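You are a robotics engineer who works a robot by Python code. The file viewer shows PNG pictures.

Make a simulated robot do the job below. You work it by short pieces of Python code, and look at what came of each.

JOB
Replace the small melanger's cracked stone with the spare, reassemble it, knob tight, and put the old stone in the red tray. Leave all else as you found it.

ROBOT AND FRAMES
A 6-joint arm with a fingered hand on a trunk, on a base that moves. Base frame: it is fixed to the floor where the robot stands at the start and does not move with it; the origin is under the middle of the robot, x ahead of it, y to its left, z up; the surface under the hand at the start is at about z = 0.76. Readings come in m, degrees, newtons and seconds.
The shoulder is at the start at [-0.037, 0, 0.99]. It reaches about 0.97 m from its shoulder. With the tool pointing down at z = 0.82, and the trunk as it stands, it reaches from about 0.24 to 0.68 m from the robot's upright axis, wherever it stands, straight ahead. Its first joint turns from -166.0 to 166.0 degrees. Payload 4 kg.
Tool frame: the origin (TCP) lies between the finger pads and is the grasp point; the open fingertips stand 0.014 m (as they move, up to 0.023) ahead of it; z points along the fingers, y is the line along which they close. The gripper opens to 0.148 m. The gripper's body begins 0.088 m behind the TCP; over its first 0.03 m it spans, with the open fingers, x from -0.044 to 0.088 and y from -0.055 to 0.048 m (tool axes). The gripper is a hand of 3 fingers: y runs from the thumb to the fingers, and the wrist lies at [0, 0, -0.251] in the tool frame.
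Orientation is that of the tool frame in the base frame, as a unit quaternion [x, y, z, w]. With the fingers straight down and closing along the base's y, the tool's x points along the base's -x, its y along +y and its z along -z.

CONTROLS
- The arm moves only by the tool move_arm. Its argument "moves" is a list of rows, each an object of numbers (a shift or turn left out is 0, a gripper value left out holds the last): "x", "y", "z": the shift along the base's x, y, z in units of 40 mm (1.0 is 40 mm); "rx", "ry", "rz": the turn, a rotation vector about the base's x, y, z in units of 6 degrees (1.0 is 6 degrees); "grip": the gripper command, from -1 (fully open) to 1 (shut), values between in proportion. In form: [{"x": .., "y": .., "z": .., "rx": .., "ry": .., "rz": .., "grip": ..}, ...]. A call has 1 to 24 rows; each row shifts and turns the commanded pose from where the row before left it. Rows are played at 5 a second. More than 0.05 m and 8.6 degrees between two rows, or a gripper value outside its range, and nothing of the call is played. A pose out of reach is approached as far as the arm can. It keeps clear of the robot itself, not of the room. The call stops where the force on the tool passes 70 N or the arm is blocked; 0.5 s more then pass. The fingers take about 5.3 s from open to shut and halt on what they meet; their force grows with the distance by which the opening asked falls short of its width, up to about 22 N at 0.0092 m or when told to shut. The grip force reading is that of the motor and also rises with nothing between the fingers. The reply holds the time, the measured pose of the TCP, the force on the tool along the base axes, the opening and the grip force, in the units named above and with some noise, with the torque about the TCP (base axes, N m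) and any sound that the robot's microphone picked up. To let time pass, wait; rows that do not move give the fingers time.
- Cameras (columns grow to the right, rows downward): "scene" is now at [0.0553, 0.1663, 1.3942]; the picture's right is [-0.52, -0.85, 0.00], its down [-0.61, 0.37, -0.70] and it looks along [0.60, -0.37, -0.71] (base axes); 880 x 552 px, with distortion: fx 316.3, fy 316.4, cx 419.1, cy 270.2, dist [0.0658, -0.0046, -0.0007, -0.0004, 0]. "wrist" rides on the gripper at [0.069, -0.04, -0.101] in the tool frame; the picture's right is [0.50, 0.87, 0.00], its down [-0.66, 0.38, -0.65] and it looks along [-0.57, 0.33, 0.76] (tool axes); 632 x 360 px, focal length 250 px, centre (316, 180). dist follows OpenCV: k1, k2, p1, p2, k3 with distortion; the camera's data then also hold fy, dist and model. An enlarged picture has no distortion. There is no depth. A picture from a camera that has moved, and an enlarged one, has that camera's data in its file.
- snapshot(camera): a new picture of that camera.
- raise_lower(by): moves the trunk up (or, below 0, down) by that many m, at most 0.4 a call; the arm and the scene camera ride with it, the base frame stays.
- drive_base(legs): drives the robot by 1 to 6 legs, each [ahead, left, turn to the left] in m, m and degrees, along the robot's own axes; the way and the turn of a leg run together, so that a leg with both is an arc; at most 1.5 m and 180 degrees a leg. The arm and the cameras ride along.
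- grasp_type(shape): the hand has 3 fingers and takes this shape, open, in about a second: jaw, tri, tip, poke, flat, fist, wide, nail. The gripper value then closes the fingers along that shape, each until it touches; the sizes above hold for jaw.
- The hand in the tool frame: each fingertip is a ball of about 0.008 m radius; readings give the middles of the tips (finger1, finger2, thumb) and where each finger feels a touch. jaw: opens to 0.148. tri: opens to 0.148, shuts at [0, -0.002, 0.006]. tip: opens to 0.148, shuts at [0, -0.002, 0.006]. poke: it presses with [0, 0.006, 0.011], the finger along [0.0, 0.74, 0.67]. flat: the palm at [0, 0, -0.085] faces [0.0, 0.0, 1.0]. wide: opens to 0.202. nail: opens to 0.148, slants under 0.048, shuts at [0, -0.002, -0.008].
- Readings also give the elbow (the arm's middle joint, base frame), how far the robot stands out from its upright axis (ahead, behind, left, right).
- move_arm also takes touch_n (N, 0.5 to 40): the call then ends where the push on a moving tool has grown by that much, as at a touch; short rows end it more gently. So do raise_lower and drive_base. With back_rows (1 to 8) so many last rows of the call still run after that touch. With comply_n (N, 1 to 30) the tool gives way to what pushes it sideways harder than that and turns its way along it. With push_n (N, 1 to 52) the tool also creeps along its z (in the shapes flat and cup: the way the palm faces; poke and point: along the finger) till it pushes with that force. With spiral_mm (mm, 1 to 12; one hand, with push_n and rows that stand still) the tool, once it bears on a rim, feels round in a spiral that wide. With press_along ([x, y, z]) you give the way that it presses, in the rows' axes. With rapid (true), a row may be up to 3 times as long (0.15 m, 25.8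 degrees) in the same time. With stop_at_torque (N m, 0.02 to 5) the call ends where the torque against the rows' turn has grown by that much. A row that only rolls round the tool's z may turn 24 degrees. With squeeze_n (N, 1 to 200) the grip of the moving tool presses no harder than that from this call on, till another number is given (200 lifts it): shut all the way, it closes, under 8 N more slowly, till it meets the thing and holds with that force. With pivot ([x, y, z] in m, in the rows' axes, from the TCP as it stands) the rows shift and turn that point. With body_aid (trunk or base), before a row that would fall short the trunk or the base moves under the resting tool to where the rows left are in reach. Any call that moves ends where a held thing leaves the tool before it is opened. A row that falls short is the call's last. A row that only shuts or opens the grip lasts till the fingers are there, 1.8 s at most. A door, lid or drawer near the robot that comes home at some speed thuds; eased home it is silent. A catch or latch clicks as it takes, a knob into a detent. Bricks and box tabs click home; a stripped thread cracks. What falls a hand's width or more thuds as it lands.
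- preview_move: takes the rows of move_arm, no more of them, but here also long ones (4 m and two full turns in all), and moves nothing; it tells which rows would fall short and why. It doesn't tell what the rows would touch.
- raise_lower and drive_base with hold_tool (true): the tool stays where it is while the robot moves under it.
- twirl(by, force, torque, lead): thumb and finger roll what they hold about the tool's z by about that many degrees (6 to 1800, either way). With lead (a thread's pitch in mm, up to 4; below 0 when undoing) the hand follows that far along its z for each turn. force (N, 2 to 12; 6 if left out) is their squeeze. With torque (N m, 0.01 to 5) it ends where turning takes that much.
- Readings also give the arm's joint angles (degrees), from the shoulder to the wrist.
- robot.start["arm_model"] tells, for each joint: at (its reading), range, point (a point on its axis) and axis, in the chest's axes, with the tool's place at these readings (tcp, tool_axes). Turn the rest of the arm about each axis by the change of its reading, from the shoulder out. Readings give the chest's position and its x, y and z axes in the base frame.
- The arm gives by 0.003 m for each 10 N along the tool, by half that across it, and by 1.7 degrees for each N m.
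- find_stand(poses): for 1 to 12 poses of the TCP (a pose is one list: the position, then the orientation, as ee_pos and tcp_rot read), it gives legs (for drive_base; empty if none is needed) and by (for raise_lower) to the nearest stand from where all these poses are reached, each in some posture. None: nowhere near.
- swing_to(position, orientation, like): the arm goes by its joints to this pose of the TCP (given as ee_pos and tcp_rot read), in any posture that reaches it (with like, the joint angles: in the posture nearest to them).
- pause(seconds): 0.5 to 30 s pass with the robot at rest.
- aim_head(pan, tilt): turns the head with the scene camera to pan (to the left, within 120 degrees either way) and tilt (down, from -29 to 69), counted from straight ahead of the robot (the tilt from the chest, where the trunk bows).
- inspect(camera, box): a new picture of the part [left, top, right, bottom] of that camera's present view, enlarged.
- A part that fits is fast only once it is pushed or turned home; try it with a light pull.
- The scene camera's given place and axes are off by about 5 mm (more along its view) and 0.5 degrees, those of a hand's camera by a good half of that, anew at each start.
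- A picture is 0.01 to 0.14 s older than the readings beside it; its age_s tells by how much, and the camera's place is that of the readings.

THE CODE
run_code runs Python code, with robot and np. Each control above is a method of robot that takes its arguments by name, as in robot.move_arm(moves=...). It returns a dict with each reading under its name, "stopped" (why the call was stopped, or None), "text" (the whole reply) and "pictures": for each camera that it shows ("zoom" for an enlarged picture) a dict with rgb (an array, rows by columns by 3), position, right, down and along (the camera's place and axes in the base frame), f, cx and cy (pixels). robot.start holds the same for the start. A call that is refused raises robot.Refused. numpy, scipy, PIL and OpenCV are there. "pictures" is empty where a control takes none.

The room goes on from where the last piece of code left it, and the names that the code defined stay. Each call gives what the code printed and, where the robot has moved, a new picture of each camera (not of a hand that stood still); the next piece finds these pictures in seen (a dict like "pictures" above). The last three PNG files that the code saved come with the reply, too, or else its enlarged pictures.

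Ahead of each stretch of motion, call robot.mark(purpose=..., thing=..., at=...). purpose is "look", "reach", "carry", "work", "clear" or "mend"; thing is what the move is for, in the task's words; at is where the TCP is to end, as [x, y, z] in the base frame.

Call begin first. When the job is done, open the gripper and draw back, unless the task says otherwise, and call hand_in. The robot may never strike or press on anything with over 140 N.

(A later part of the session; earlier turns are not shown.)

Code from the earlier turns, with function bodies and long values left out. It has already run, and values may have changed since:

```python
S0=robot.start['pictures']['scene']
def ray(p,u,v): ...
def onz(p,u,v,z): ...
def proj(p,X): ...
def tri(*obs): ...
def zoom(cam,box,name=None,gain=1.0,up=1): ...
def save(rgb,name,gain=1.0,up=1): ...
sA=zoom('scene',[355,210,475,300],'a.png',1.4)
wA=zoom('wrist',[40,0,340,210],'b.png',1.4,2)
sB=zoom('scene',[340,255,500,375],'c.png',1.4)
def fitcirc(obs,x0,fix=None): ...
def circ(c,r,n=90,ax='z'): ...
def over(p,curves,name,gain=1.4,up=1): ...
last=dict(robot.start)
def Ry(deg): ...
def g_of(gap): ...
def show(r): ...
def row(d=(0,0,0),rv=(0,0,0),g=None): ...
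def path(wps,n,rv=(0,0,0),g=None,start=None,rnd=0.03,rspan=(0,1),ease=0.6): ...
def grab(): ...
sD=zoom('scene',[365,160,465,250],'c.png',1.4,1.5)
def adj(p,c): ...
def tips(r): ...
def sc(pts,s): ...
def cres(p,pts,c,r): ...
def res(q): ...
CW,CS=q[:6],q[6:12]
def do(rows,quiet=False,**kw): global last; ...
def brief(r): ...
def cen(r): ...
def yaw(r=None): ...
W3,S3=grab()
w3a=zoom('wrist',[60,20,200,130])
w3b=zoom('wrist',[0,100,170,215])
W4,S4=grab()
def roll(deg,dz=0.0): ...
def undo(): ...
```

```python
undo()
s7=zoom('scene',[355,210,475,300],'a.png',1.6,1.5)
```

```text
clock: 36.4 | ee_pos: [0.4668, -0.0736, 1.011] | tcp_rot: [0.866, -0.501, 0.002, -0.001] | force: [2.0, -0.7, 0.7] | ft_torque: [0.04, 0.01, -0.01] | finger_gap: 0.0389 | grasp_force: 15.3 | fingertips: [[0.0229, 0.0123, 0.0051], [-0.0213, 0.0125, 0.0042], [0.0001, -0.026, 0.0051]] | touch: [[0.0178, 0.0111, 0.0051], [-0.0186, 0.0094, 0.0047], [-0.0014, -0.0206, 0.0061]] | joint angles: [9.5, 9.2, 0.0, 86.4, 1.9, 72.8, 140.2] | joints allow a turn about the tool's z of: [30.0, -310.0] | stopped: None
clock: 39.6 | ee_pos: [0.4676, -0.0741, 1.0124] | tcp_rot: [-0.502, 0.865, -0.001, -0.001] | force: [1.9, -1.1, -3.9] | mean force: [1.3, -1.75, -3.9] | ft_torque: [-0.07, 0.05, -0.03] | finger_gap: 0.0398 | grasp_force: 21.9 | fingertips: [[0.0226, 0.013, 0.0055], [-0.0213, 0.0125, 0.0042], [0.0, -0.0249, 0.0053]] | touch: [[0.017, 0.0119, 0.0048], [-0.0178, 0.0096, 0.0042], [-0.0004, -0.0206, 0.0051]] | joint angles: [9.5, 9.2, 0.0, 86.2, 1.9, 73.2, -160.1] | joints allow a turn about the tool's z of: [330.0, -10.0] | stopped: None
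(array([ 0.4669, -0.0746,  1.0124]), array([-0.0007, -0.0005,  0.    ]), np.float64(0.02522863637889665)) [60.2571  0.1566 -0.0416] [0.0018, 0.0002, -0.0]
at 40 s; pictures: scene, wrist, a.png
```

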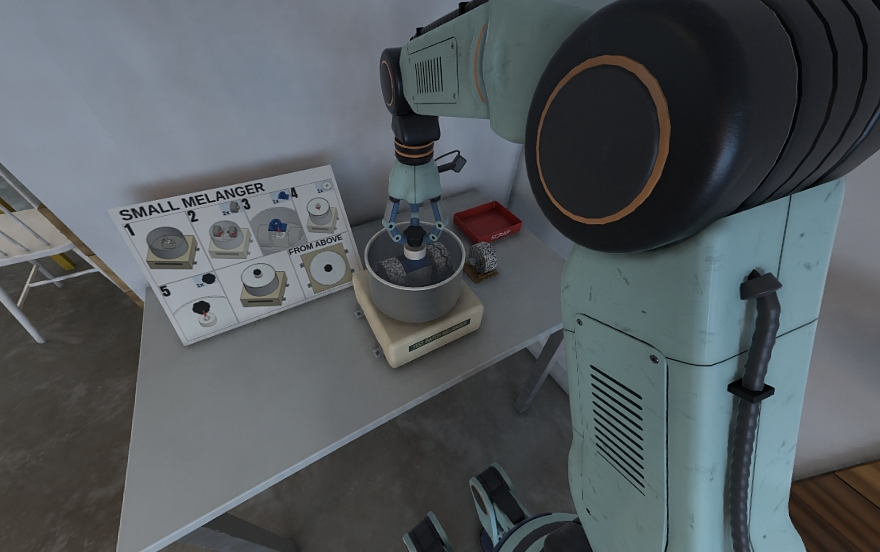

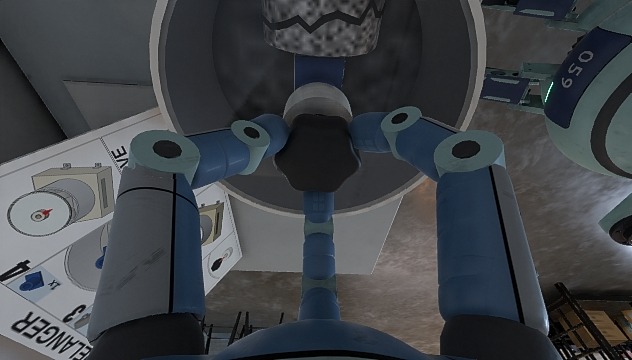

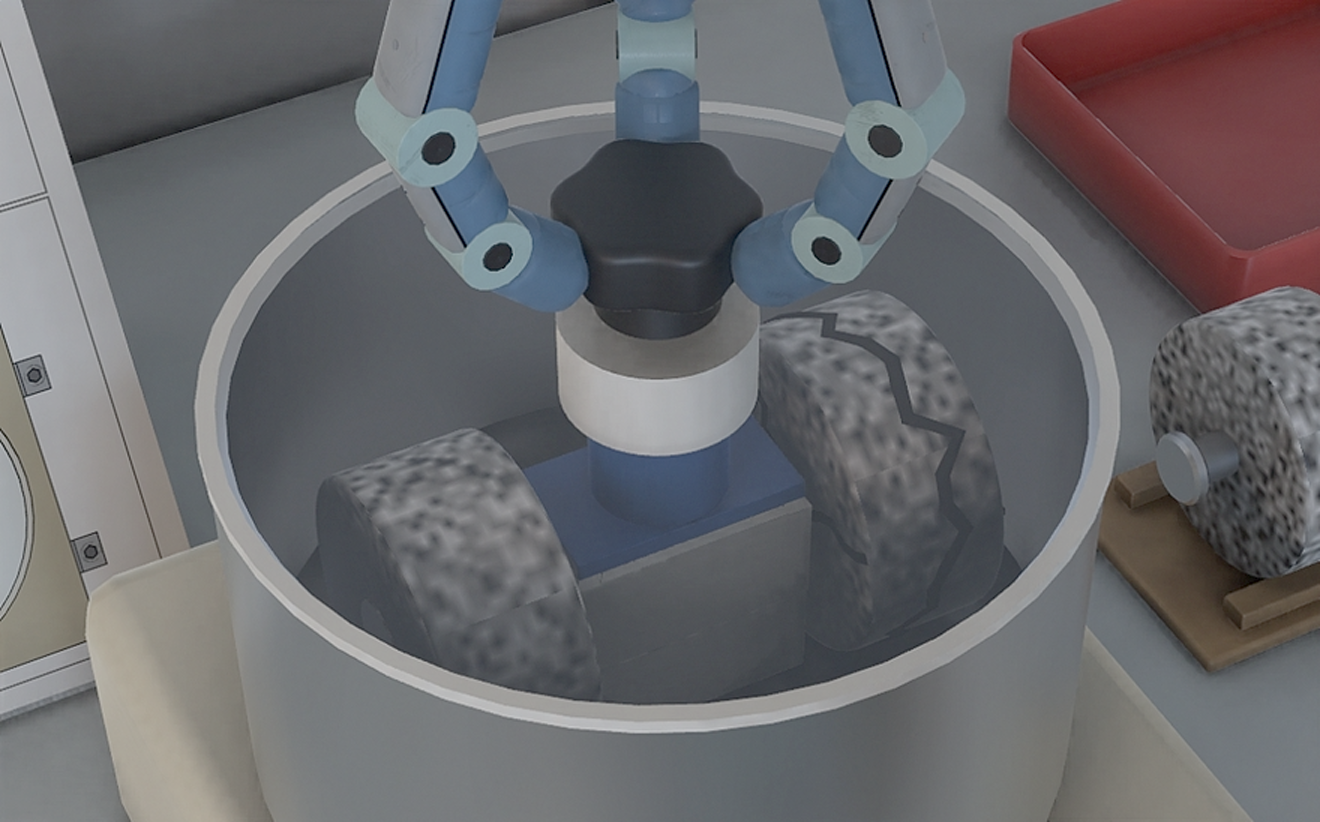

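```python
nst=4
for i in range(3):
    undo();nst+=1
    if last['mean force'][2]>-1.8 or last['stopped']: break
print(nst)
s7=zoom('scene',[355,210,475,300],'a.png',1.6,1.5)
```

```text
clock: 45.2 | ee_pos: [0.4675, -0.0728, 1.0113] | tcp_rot: [0.866, -0.5, -0.002, -0.002] | force: [1.0, 2.8, -0.4] | ft_torque: [-0.01, -0.05, 0.03] | finger_gap: 0.0372 | grasp_force: 21.9 | fingertips: [[0.0226, 0.013, 0.0055], [-0.0213, 0.0125, 0.0042], [-0.0002, -0.0266, 0.0058]] | touch: [[0.0187, 0.0115, 0.0043], [-0.0185, 0.0116, 0.0047], [0.0015, -0.0206, 0.0067]] | joint angles: [9.6, 9.4, 0.0, 86.1, 2.2, 73.3, 140.0] | joints allow a turn about the tool's z of: [30.0, -310.0] | stopped: None
clock: 48.5 | ee_pos: [0.4683, -0.0756, 1.015] | tcp_rot: [-0.502, 0.865, 0.0, 0.0] | force: [1.1, 2.2, -1.5] | mean force: [0.95, 2.15, -0.46] | ft_torque: [0.02, -0.02, 0.01] | finger_gap: 0.0373 | grasp_force: 22.2 | fingertips: [[0.0226, 0.013, 0.0055], [-0.0213, 0.0125, 0.0042], [-0.0002, -0.0266, 0.0058]] | touch: [[0.0178, 0.0112, 0.0052], [-0.0185, 0.0121, 0.0045], [0.0015, -0.021, 0.0062]] | joint angles: [9.6, 9.3, 0.0, 85.7, 2.1, 73.7, -160.2] | joints allow a turn about the tool's z of: [330.0, -10.0] | stopped: None
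(array([ 0.4686, -0.0767,  1.015 ]), array([ 0.0003, -0.0011,  0.    ]), np.float64(0.025804848659633787)) [60.2572  0.      0.    ] [0.0018, 0.0002, -0.0]
5
at 49 s; pictures: scene, wrist, a.png
```

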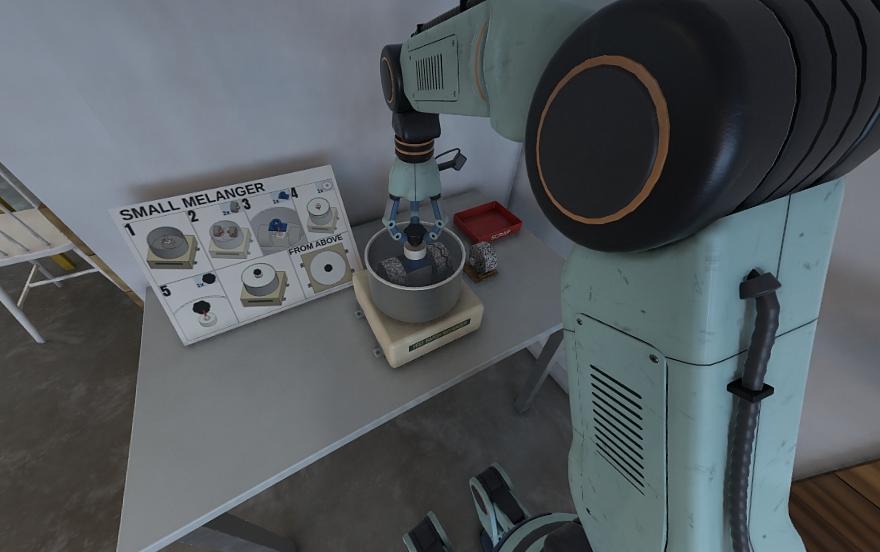

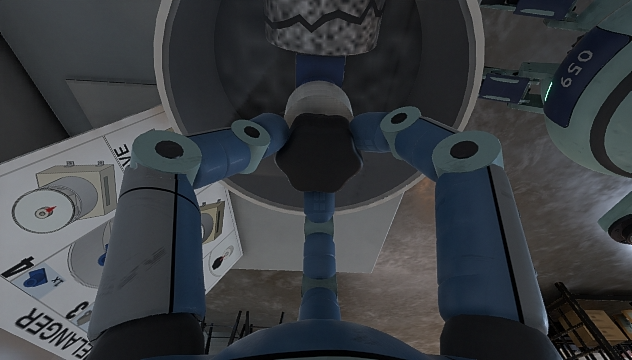

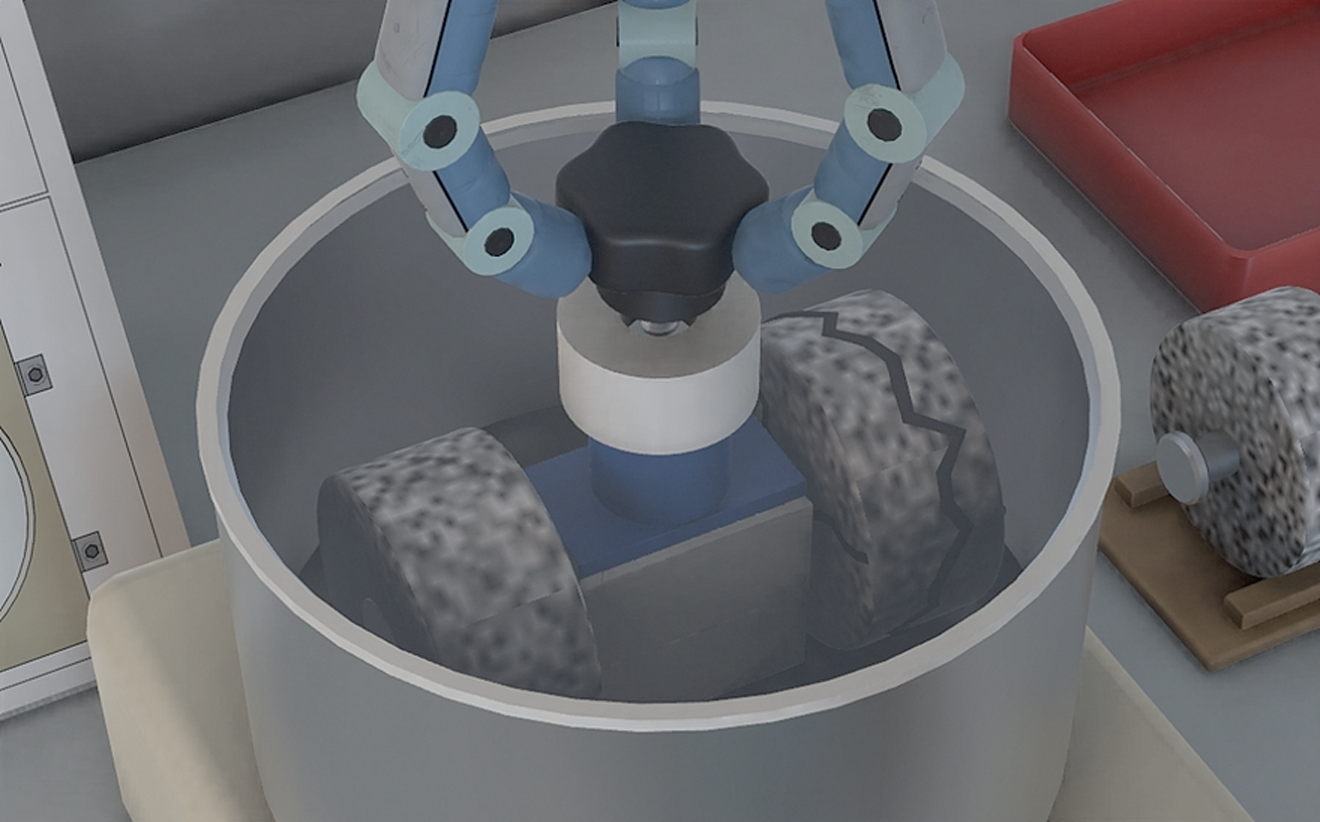

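```python
sT=zoom('scene',[445,192,530,290],'a.png',1.6,1.5)
save(w3a['rgb'],'b.png',1.6,2);save(w3b['rgb'],'c.png',1.6,2)
print('corner',tri((adj(sD,CS),1235/1.5,272/1.5),(adj(W4,CW),62,82)))
print('axle head',tri((adj(sA,CS),786,312),(adj(wA,CW),199/2,100/2)))
print('label corner',tri((adj(sB,CS),388,419),(adj(wA,CW),1001/2,141/2)))
```

```text
corner (array([ 0.4252, -0.1601,  1.1212]), [0.02294486806238405, 0.022944868062384046])
axle head (array([ 0.5181, -0.2819,  0.7891]), [0.001090347645089192, 0.0010903476450893437])
label corner (array([0.3578, 0.0082, 0.8271]), [6.964918356595016e-05, 6.96491835660568e-05])
at 49 s; pictures: a.png, b.png, c.png
```

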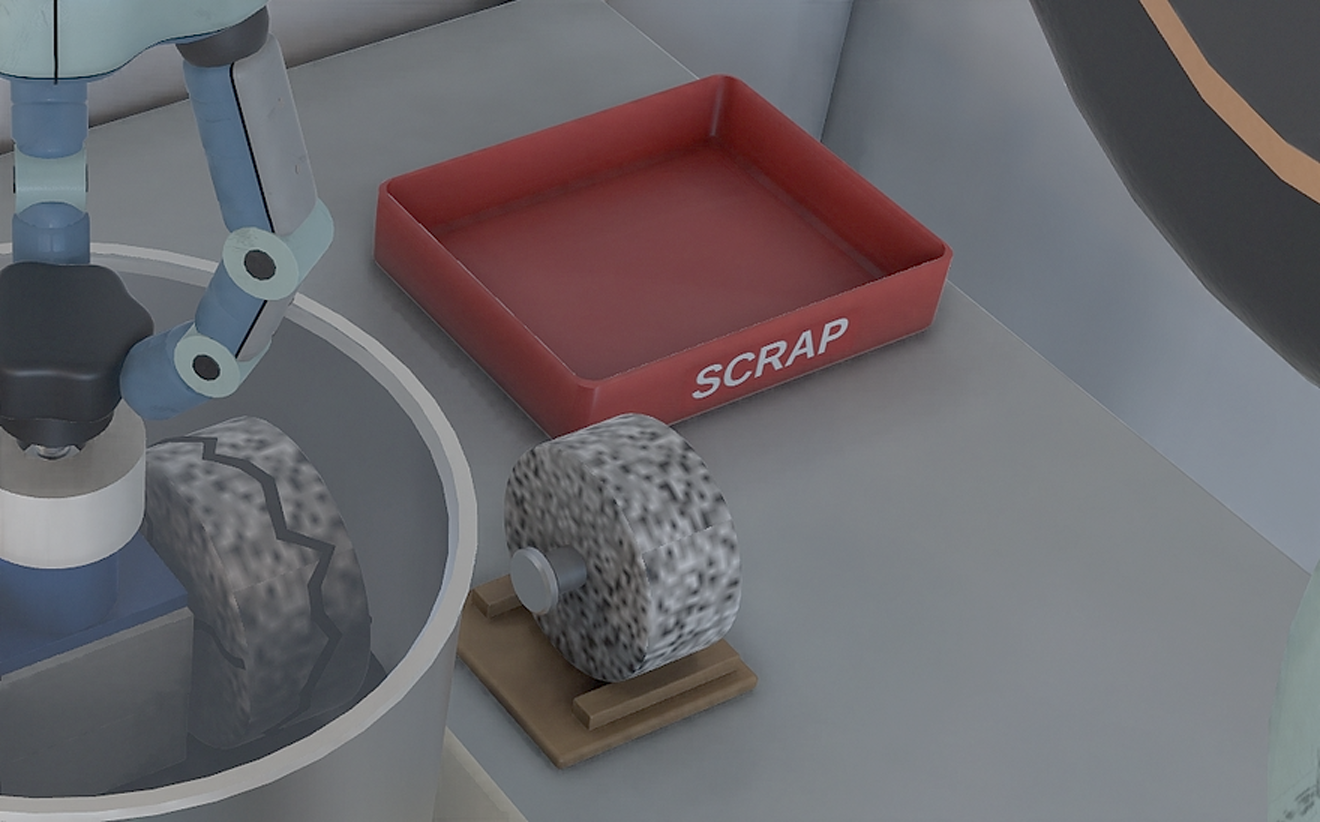

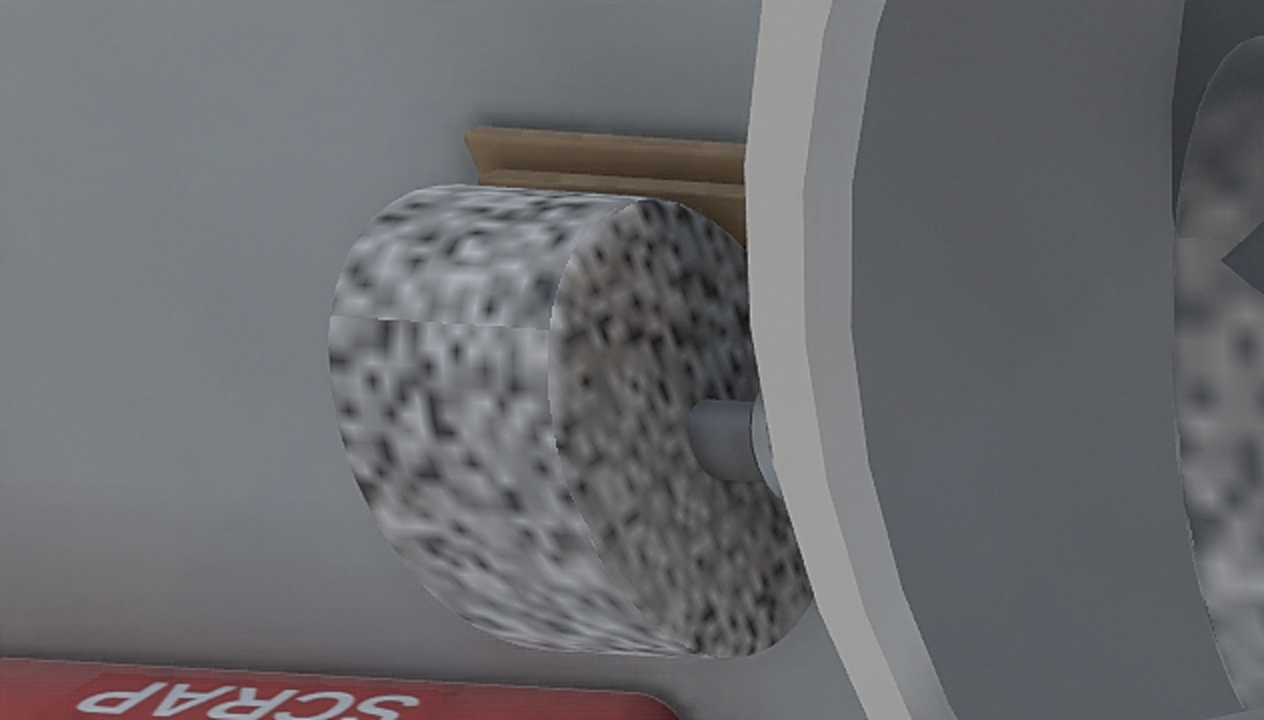

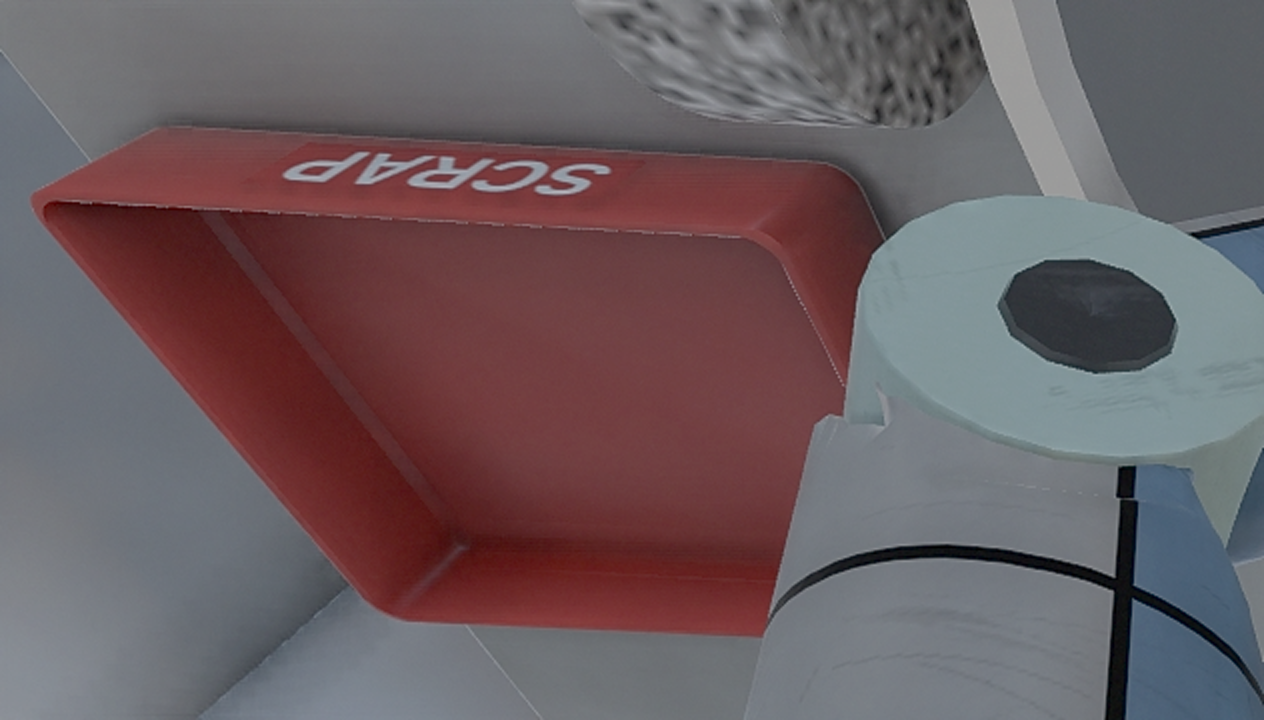

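```python
def O(p,u,v,s=1):
    c=CS if p['rgb'].shape[1]>700 else CW
    return (adj(p,c),(u+.5)/s-.5,(v+.5)/s-.5)
for n,a,b in [('tray top near right',(950,250),(33,200)),('tray near left',(587,385),(770,240)),('tray far right',(724,74),(395,620)),('tray bottom near right',(929,324),(160,127)),('inner corner',(714,138),(463,545))]:
    print(n,tri(O(sT,*a,1.5),O(w3b,*b,2)))
for n,a,b in [('seam in',(644,553),(549,329)),('seam out',(735,523),(330,317)),('cradle',(759,675),(465,136))]:
    print(n,tri(O(sT,*a,1.5),O(w3a,*b,2)))
print(tri(O(sD,1235,272,1.5),O(W3,55,192)))
print(onz(*O(W4,62,82),0.76),onz(*O(W4,375,275),0.76),onz(*O(S0,148,288),0.76),onz(*O(S0,612,297),0.76),onz(*O(sD,1235,272,1.5),0.76))
```

```text
tray top near right (array([ 0.5797, -0.5281,  0.7879]), [0.0004253483154973751, 0.0004253483154973356])
tray near left (array([ 0.5891, -0.363 ,  0.7867]), [0.0004444931640828514, 0.00044449316408273553])
tray far right (array([ 0.7268, -0.5472,  0.7769]), [0.0004633254650687737, 0.000463325465068842])
tray bottom near right (array([ 0.5773, -0.525 ,  0.756 ]), [0.00024760050925781365, 0.0002476005092579442])
inner corner (array([ 0.7201, -0.542 ,  0.7511]), [0.00031881789450926483, 0.0003188178945094091])
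seam in (array([ 0.4786, -0.289 ,  0.8302]), [0.00040798435922358617, 0.00040798435922351006])
seam out (array([ 0.4785, -0.3272,  0.8253]), [0.0002304444624577483, 0.0002304444624576714])
cradle (array([ 0.465 , -0.3398,  0.7613]), [0.0004487873362480497, 0.0004487873362481348])
(array([ 0.5235, -0.2691,  0.9921]), [0.01695634234711802, 0.016956342347118188])
[ 0.8194 -0.0245  0.76  ] [0.3082 0.4903 0.76  ] [0.8892 0.4669 0.76  ] [ 0.2531 -0.5258  0.76  ] [ 0.8327 -0.5588  0.76  ]
at 49 s; pictures: none, as the robot has not moved
```

```python
KN=np.array([0.385,0.15])
robot.mark(purpose='carry',thing='knob',at=[0.385,0.15,0.782])
r=do([row((0,0,0.004)),row((0,0,0.008))],touch_n=8)
if not r['stopped']:
    r=do(path([[0.468,-0.074,1.055],[0.385,0.15,1.04],[0.385,0.15,0.797]],20,(0,0,-60),rnd=0.08,rspan=(0.05,0.8)))
    W5,S5=grab()
    zoom('scene',[250,330,350,410],'a.png',1.4)
    s8=zoom('scene',[390,225,440,270],'b.png',1.4)
```

```text
clock: 50.3 | ee_pos: [0.4669, -0.0741, 1.026] | tcp_rot: [-0.499, 0.867, 0.0, -0.001] | force: [0.8, 0.3, -0.4] | ft_torque: [0.0, 0.0, 0.0] | finger_gap: 0.0378 | grasp_force: 15.7 | fingertips: [[0.023, 0.0141, 0.0053], [-0.0213, 0.0125, 0.0042], [-0.0002, -0.0266, 0.0058]] | touch: [[0.0187, 0.0105, 0.005], [-0.0174, 0.0109, 0.0053], [0.001, -0.0209, 0.0053]] | joint angles: [9.6, 8.9, 0.0, 84.4, 1.9, 75.3, -159.8] | joints allow a turn about the tool's z of: [330.0, -10.0] | stopped: None
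clock: 54.8 | ee_pos: [0.3858, 0.1516, 0.7964] | tcp_rot: [0.0, 1.0, -0.002, 0.0] | force: [0.7, 0.0, -0.4] | ft_torque: [0.03, 0.02, -0.03] | finger_gap: 0.0388 | grasp_force: 15.4 | fingertips: [[0.0223, 0.0131, 0.0048], [-0.0235, 0.0138, 0.0052], [0.0, -0.0257, 0.0045]] | touch: [[0.0178, 0.0096, 0.0047], [-0.0187, 0.0124, 0.0042], [0.0008, -0.0214, 0.0051]] | joint angles: [-20.7, 17.7, 0.0, 114.7, -7.1, 37.1, -64.1] | joints allow a turn about the tool's z of: [230.0, -100.0] | stopped: None
at 55 s; pictures: scene, wrist, a.png, b.png
```

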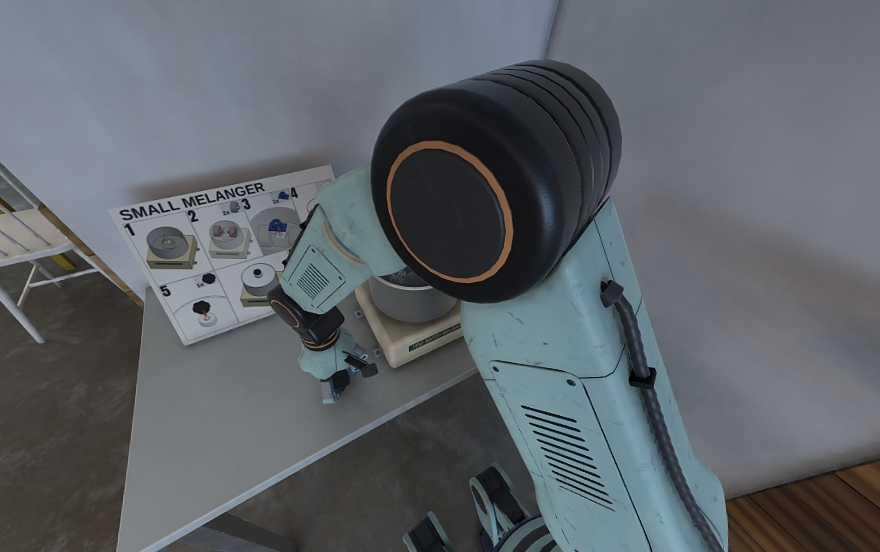

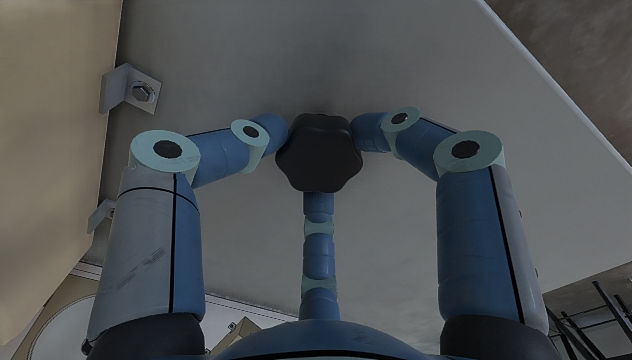

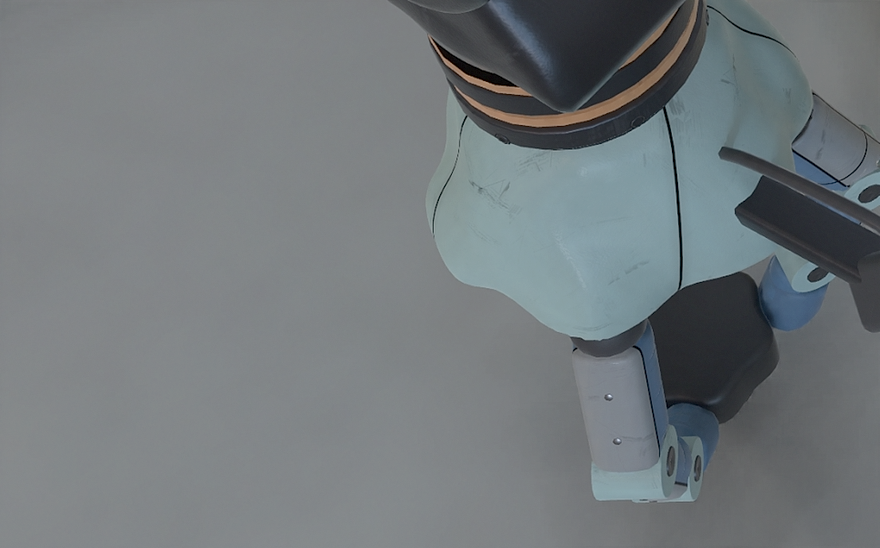

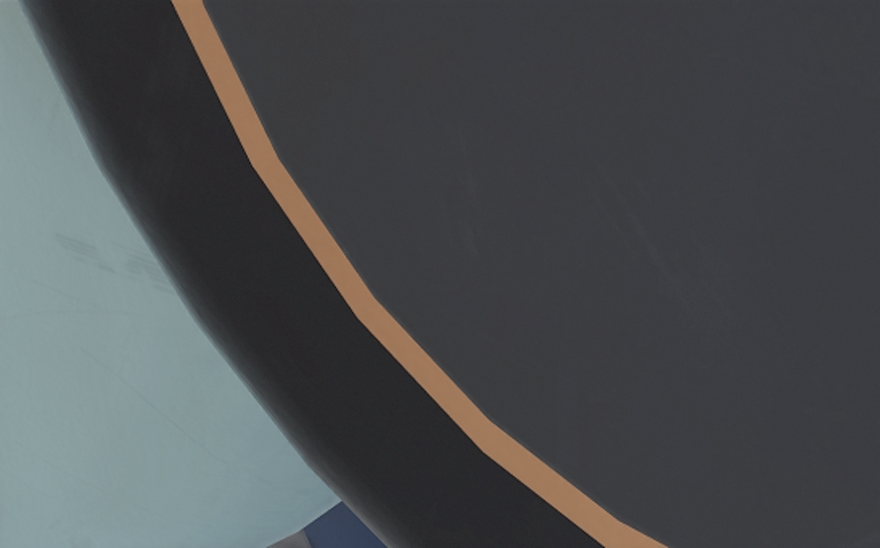

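```python
r=do([row((0,0,-0.004))]*2+[row((0,0,-0.002))]*9,touch_n=3)
for P in [(0.46,0.33),(0.53,0.27),(0.53,0.22),(0.38,-0.40)]:
    print(P,robot.preview_move(moves=[row((0,0,0.25)),row((P[0]-0.385,P[1]-0.15,0)),row((0,0,-0.125)),row((0,0,-0.125))])['text'].split('fingertips')[0])
```

```text
clock: 56.5 | ee_pos: [0.3863, 0.151, 0.7836] | tcp_rot: [0.0, 1.0, -0.002, 0.0] | force: [-0.6, -0.3, 0.1] | ft_torque: [-0.02, 0.0, 0.04] | finger_gap: 0.0392 | grasp_force: 17.4 | fingertips: [[0.0223, 0.0131, 0.0048], [-0.0235, 0.0138, 0.0052], [0.0, -0.0257, 0.0045]] | touch: [[0.0184, 0.0103, 0.0051], [-0.0191, 0.0114, 0.0052], [0.001, -0.0212, 0.004]] | joint angles: [-20.5, 19.0, 0.0, 115.0, -7.3, 35.4, -63.9] | joints allow a turn about the tool's z of: [230.0, -110.0] | stopped in row 6: the force on the tool changed by as much as was asked; the commanded pose now lies on the row's line, as far along as the tool got | stopped: stopped in row 6: the force on the tool changed by as much as was asked; the commanded pose now lies on the row's line, as far along as the tool got
(0.46, 0.33) every row is in reach

(0.53, 0.27) every row is in reach

(0.53, 0.22) every row is in reach

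(0.38, -0.4) every row is in reach
at 56 s; pictures: scene, wrist
```

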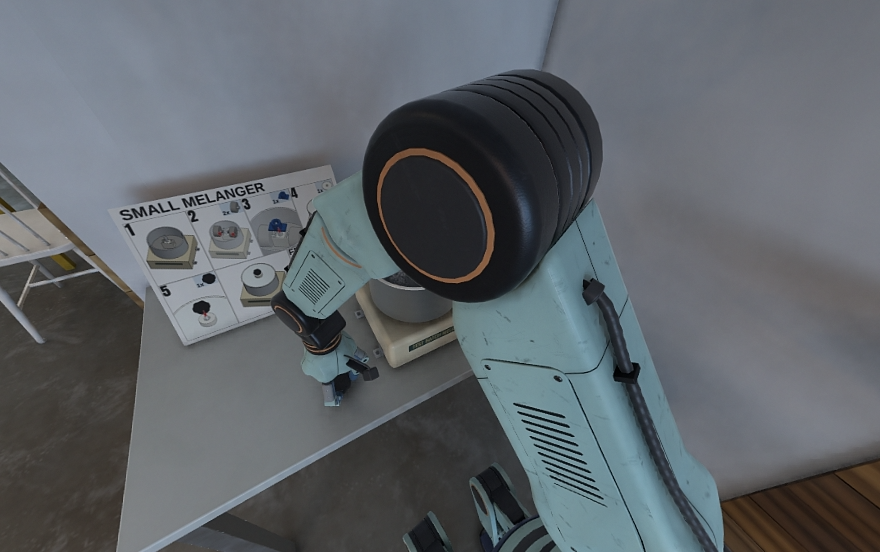

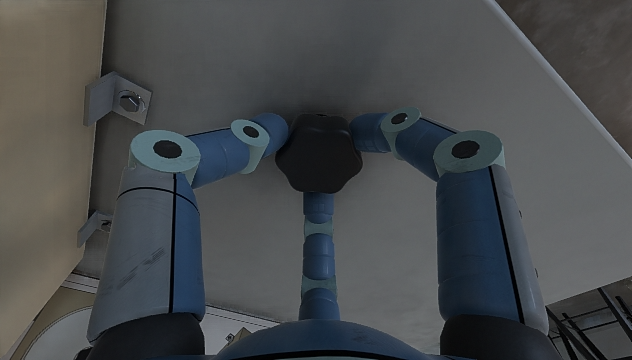

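```python
KNpose=np.array(last['ee_pos']);Wk=seen['wrist'];wk=zoom('wrist',[240,80,400,220])
print(tri(O(sB,245,444),O(Wk,130,102)))
robot.mark(purpose='clear',thing='knob',at=[0.386,0.151,0.7836])
r=do([row(g=g_of(0.064))]); wk2=zoom('wrist',[240,80,400,220],'c.png',1.6)
robot.mark(purpose='reach',thing='lid',at=[0.4675,-0.0735,1.04])
r=do(path([[0.386,0.151,1.06],[0.4675,-0.0735,1.06],[0.4675,-0.0735,1.04]],19,rnd=0.09))
W6,S6=grab()
w6=zoom('wrist',[240,40,400,160],'a.png',1.4,2)
s6=zoom('scene',[390,225,440,270],'b.png',1.4)
```

```text
(array([0.416 , 0.0562, 0.7631]), [0.00026947609077367096, 0.00026947609077373563])
clock: 57.6 | ee_pos: [0.3863, 0.151, 0.7834] | tcp_rot: [0.0, 1.0, -0.002, 0.0] | force: [0.4, -0.2, 0.6] | mean force: [-0.19, 0.19, 0.36] | ft_torque: [-0.03, 0.01, -0.02] | finger_gap: 0.0651 | grasp_force: 0.0 | fingertips: [[0.0351, 0.0204, 0.0068], [-0.0339, 0.0202, 0.0054], [-0.0004, -0.04, 0.006]] | joint angles: [-20.5, 19.0, 0.0, 115.0, -7.3, 35.4, -63.9] | joints allow a turn about the tool's z of: [230.0, -110.0] | stopped: None
clock: 61.8 | ee_pos: [0.467, -0.0729, 1.0396] | tcp_rot: [-0.001, 1.0, 0.001, -0.001] | force: [0.0, 0.1, 0.8] | ft_torque: [0.01, 0.0, 0.03] | finger_gap: 0.0648 | grasp_force: 0.0 | fingertips: [[0.0351, 0.0204, 0.0068], [-0.0339, 0.0202, 0.0054], [-0.0004, -0.04, 0.006]] | joint angles: [9.6, 8.7, 0.0, 82.2, 2.0, 77.9, -99.9] | joints allow a turn about the tool's z of: [270.0, -70.0] | stopped: None
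at 62 s; pictures: scene, wrist, c.png, a.png, b.png
```

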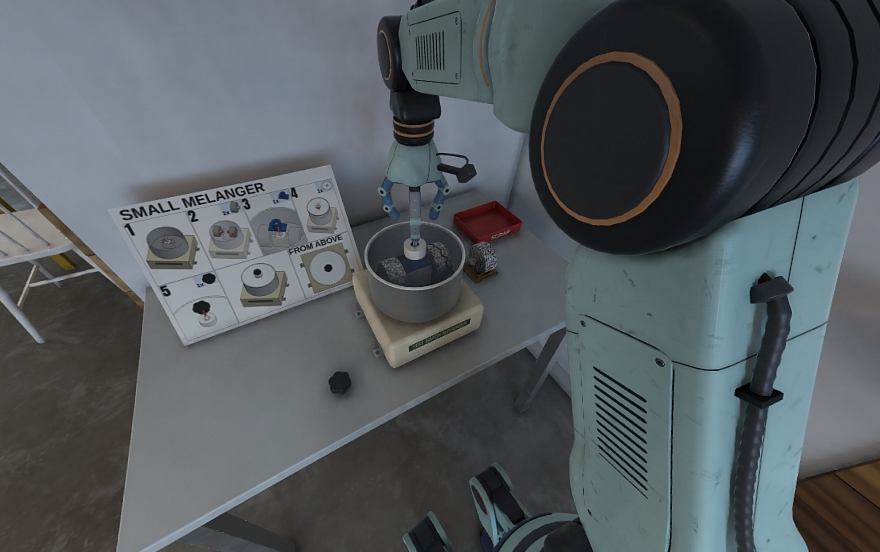

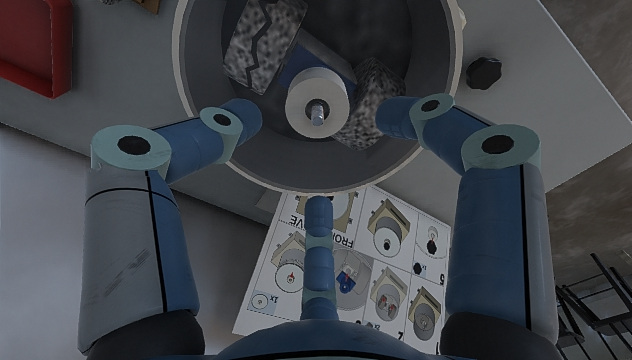

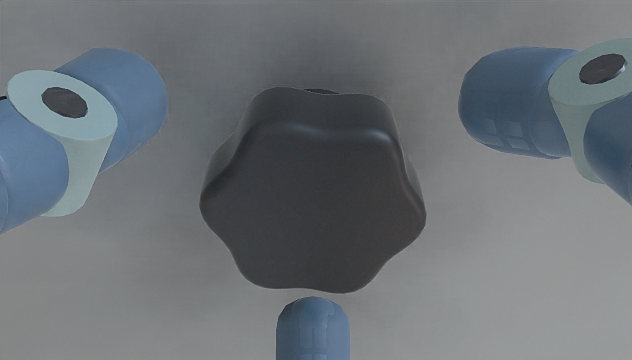

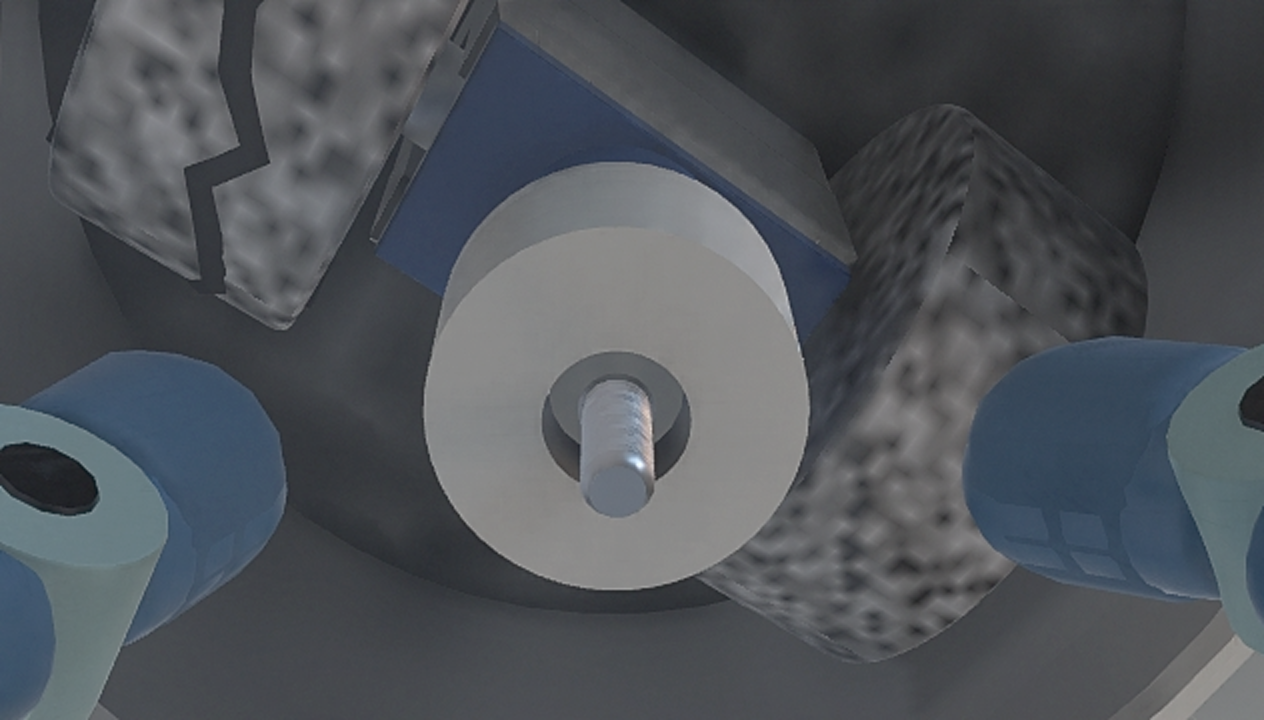

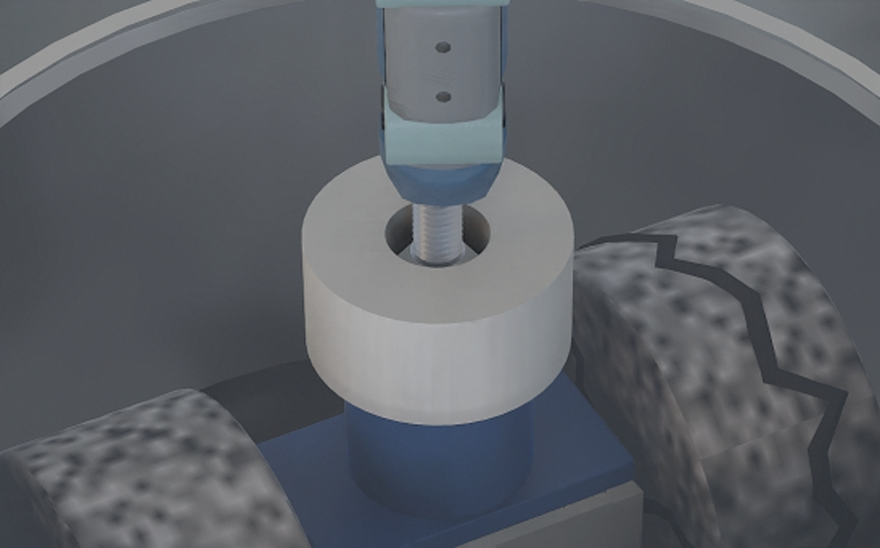

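```python
print(fitcirc([(adj(w6,CW),sc([(424,405),(809,408),(617,227),(617,590)],2))],[0.467,-0.07,0.9826,0.022],{2:0.9826}))
for z in (0.995,1.0,1.005): print(onz(*O(w6,617,489,2),z))
w6b=zoom('wrist',[200,0,420,160]);w6c=zoom('wrist',[0,0,180,110])
robot.mark(purpose='reach',thing='lid',at=[0.4675,-0.0735,0.9805])
r=do(path([[0.4675,-0.0735,0.9805]],6,start=[0.4675,-0.0735,1.04]))
r=do([row(g=g_of(0.03)),row(),row()]);print(cen(last))
wl=zoom('wrist',[240,80,400,220],'a.png',1.4,2)
```

```text
(array([ 0.4676, -0.0733,  0.9826,  0.0217]), np.float64(3.60819104606655e-06))
[ 0.469  -0.0725  0.995 ]
[ 0.4668 -0.0738  1.    ]
[ 0.4646 -0.0751  1.005 ]
clock: 63.3 | ee_pos: [0.4684, -0.0731, 0.9815] | tcp_rot: [-0.001, 1.0, 0.001, -0.001] | force: [0.8, 0.1, -0.6] | ft_torque: [0.01, 0.0, 0.01] | finger_gap: 0.0648 | grasp_force: 0.1 | fingertips: [[0.0351, 0.0204, 0.0068], [-0.0339, 0.0202, 0.0054], [-0.0004, -0.04, 0.006]] | joint angles: [9.3, 10.5, 0.0, 89.7, 2.0, 68.6, -100.0] | joints allow a turn about the tool's z of: [270.0, -70.0] | stopped: None
clock: 64.6 | ee_pos: [0.4683, -0.0731, 0.9815] | tcp_rot: [-0.001, 1.0, 0.001, -0.001] | force: [-0.5, -0.7, 0.2] | mean force: [0.03, -0.12, 0.11] | ft_torque: [0.02, 0.03, 0.01] | finger_gap: 0.0398 | grasp_force: 22.4 | fingertips: [[0.0219, 0.0129, 0.0049], [-0.0242, 0.0131, 0.0047], [-0.0002, -0.0257, 0.0043]] | touch: [[0.0186, 0.0122, 0.0054], [-0.02, 0.01, 0.0051], [0.0009, -0.0207, 0.0051]] | joint angles: [9.3, 10.4, 0.0, 89.8, 2.0, 68.5, -99.9] | joints allow a turn about the tool's z of: [270.0, -70.0] | stopped: None
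(array([ 0.4695, -0.0726,  0.9815]), array([ 0.0012,  0.0005, -0.    ]), np.float64(0.026220748647746723))
at 65 s; pictures: scene, wrist, a.png
```

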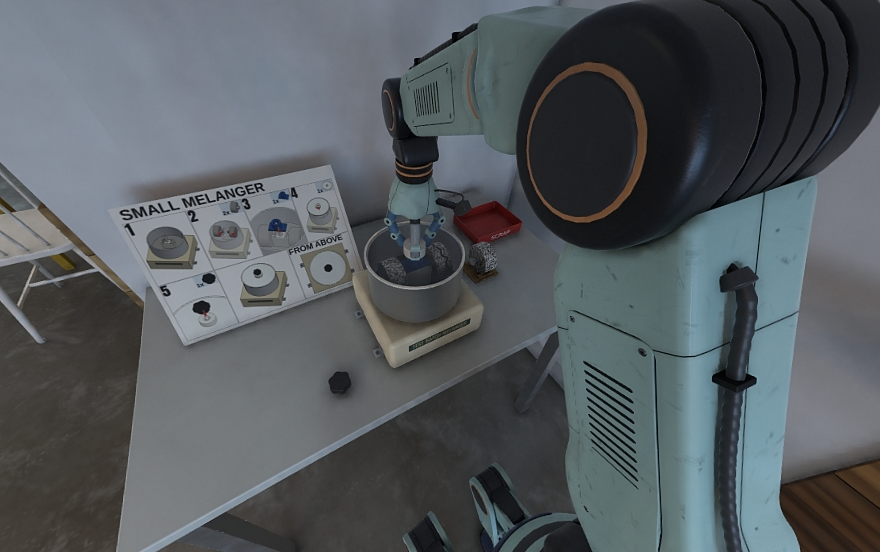

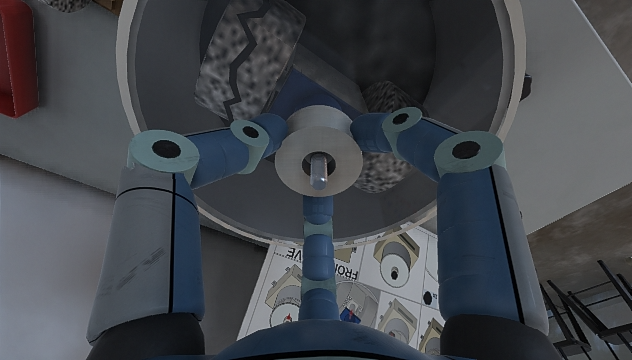

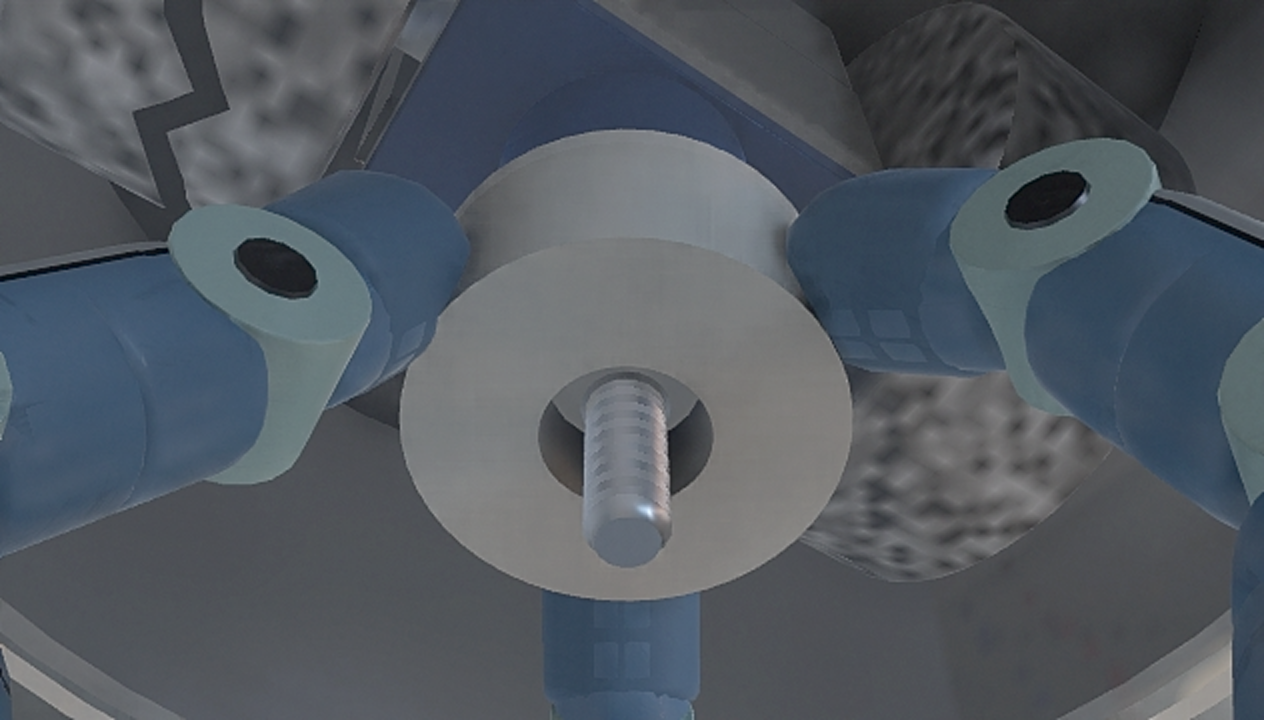

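```python
LIDhome=np.array(last['ee_pos'])
robot.mark(purpose='carry',thing='lid',at=[0.46,0.33,0.782])
r=do([row((0,0,0.004)),row((0,0,0.008)),row((0,0,0.01))],touch_n=12)
if not r['stopped']:
    r=do(path([[0.468,-0.073,1.075],[0.46,0.33,1.04],[0.46,0.33,0.802]],24,rnd=0.1))
    W7,S7=grab()
```

```text
clock: 66.0 | ee_pos: [0.4671, -0.0728, 1.003] | tcp_rot: [-0.001, 1.0, 0.001, 0.0] | force: [-0.2, -0.2, -1.0] | ft_torque: [0.01, 0.05, -0.01] | finger_gap: 0.0402 | grasp_force: 22.0 | fingertips: [[0.0227, 0.0131, 0.005], [-0.023, 0.0145, 0.0049], [-0.0002, -0.0257, 0.0043]] | touch: [[0.0176, 0.011, 0.0049], [-0.0202, 0.0113, 0.0045], [0.0009, -0.0213, 0.0048]] | joint angles: [9.4, 9.5, 0.0, 87.3, 1.9, 71.8, -99.9] | joints allow a turn about the tool's z of: [270.0, -70.0] | stopped: None
clock: 71.3 | ee_pos: [0.4582, 0.3296, 0.8019] | tcp_rot: [-0.001, 1.0, 0.001, -0.001] | force: [0.0, -0.7, -1.6] | ft_torque: [-0.01, 0.0, 0.02] | finger_gap: 0.0407 | grasp_force: 22.5 | fingertips: [[0.0227, 0.0131, 0.005], [-0.023, 0.0145, 0.0049], [-0.0002, -0.0257, 0.0043]] | touch: [[0.0181, 0.0116, 0.0044], [-0.0201, 0.0105, 0.0055], [0.0012, -0.0211, 0.0055]] | joint angles: [-34.8, 36.0, 0.0, 80.4, -8.0, 54.5, -51.1] | joints allow a turn about the tool's z of: [220.0, -120.0] | stopped: None
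at 71 s; pictures: scene, wrist
```

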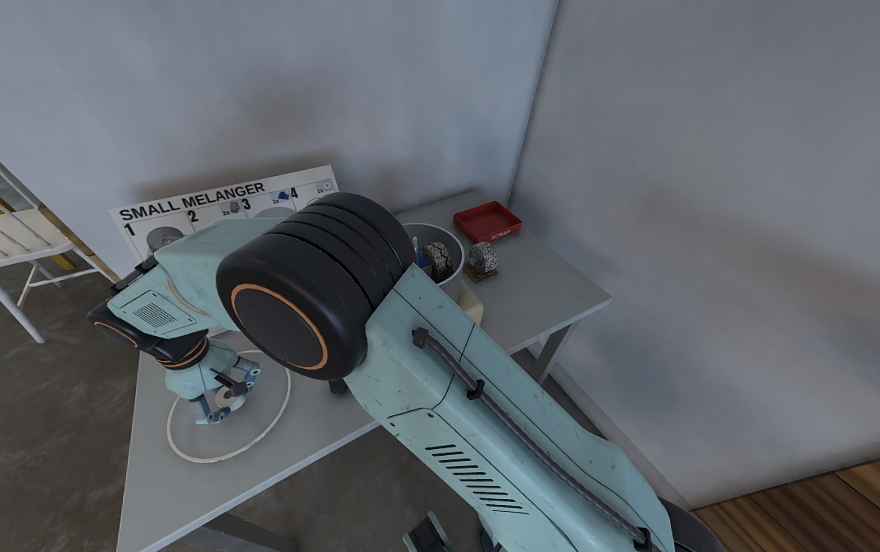

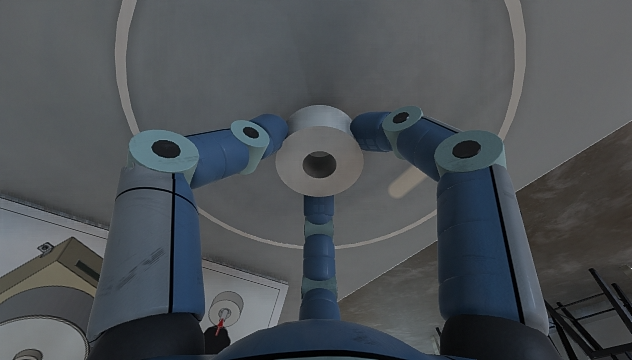

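```python
zoom('wrist',[360,140,450,220],'a.png',1.4);zoom('scene',[160,345,300,470],'b.png',1.4);s9=zoom('scene',[400,218,470,290],'c.png',1.4,1.5)
```

```text
at 71 s; pictures: a.png, b.png, c.png
```

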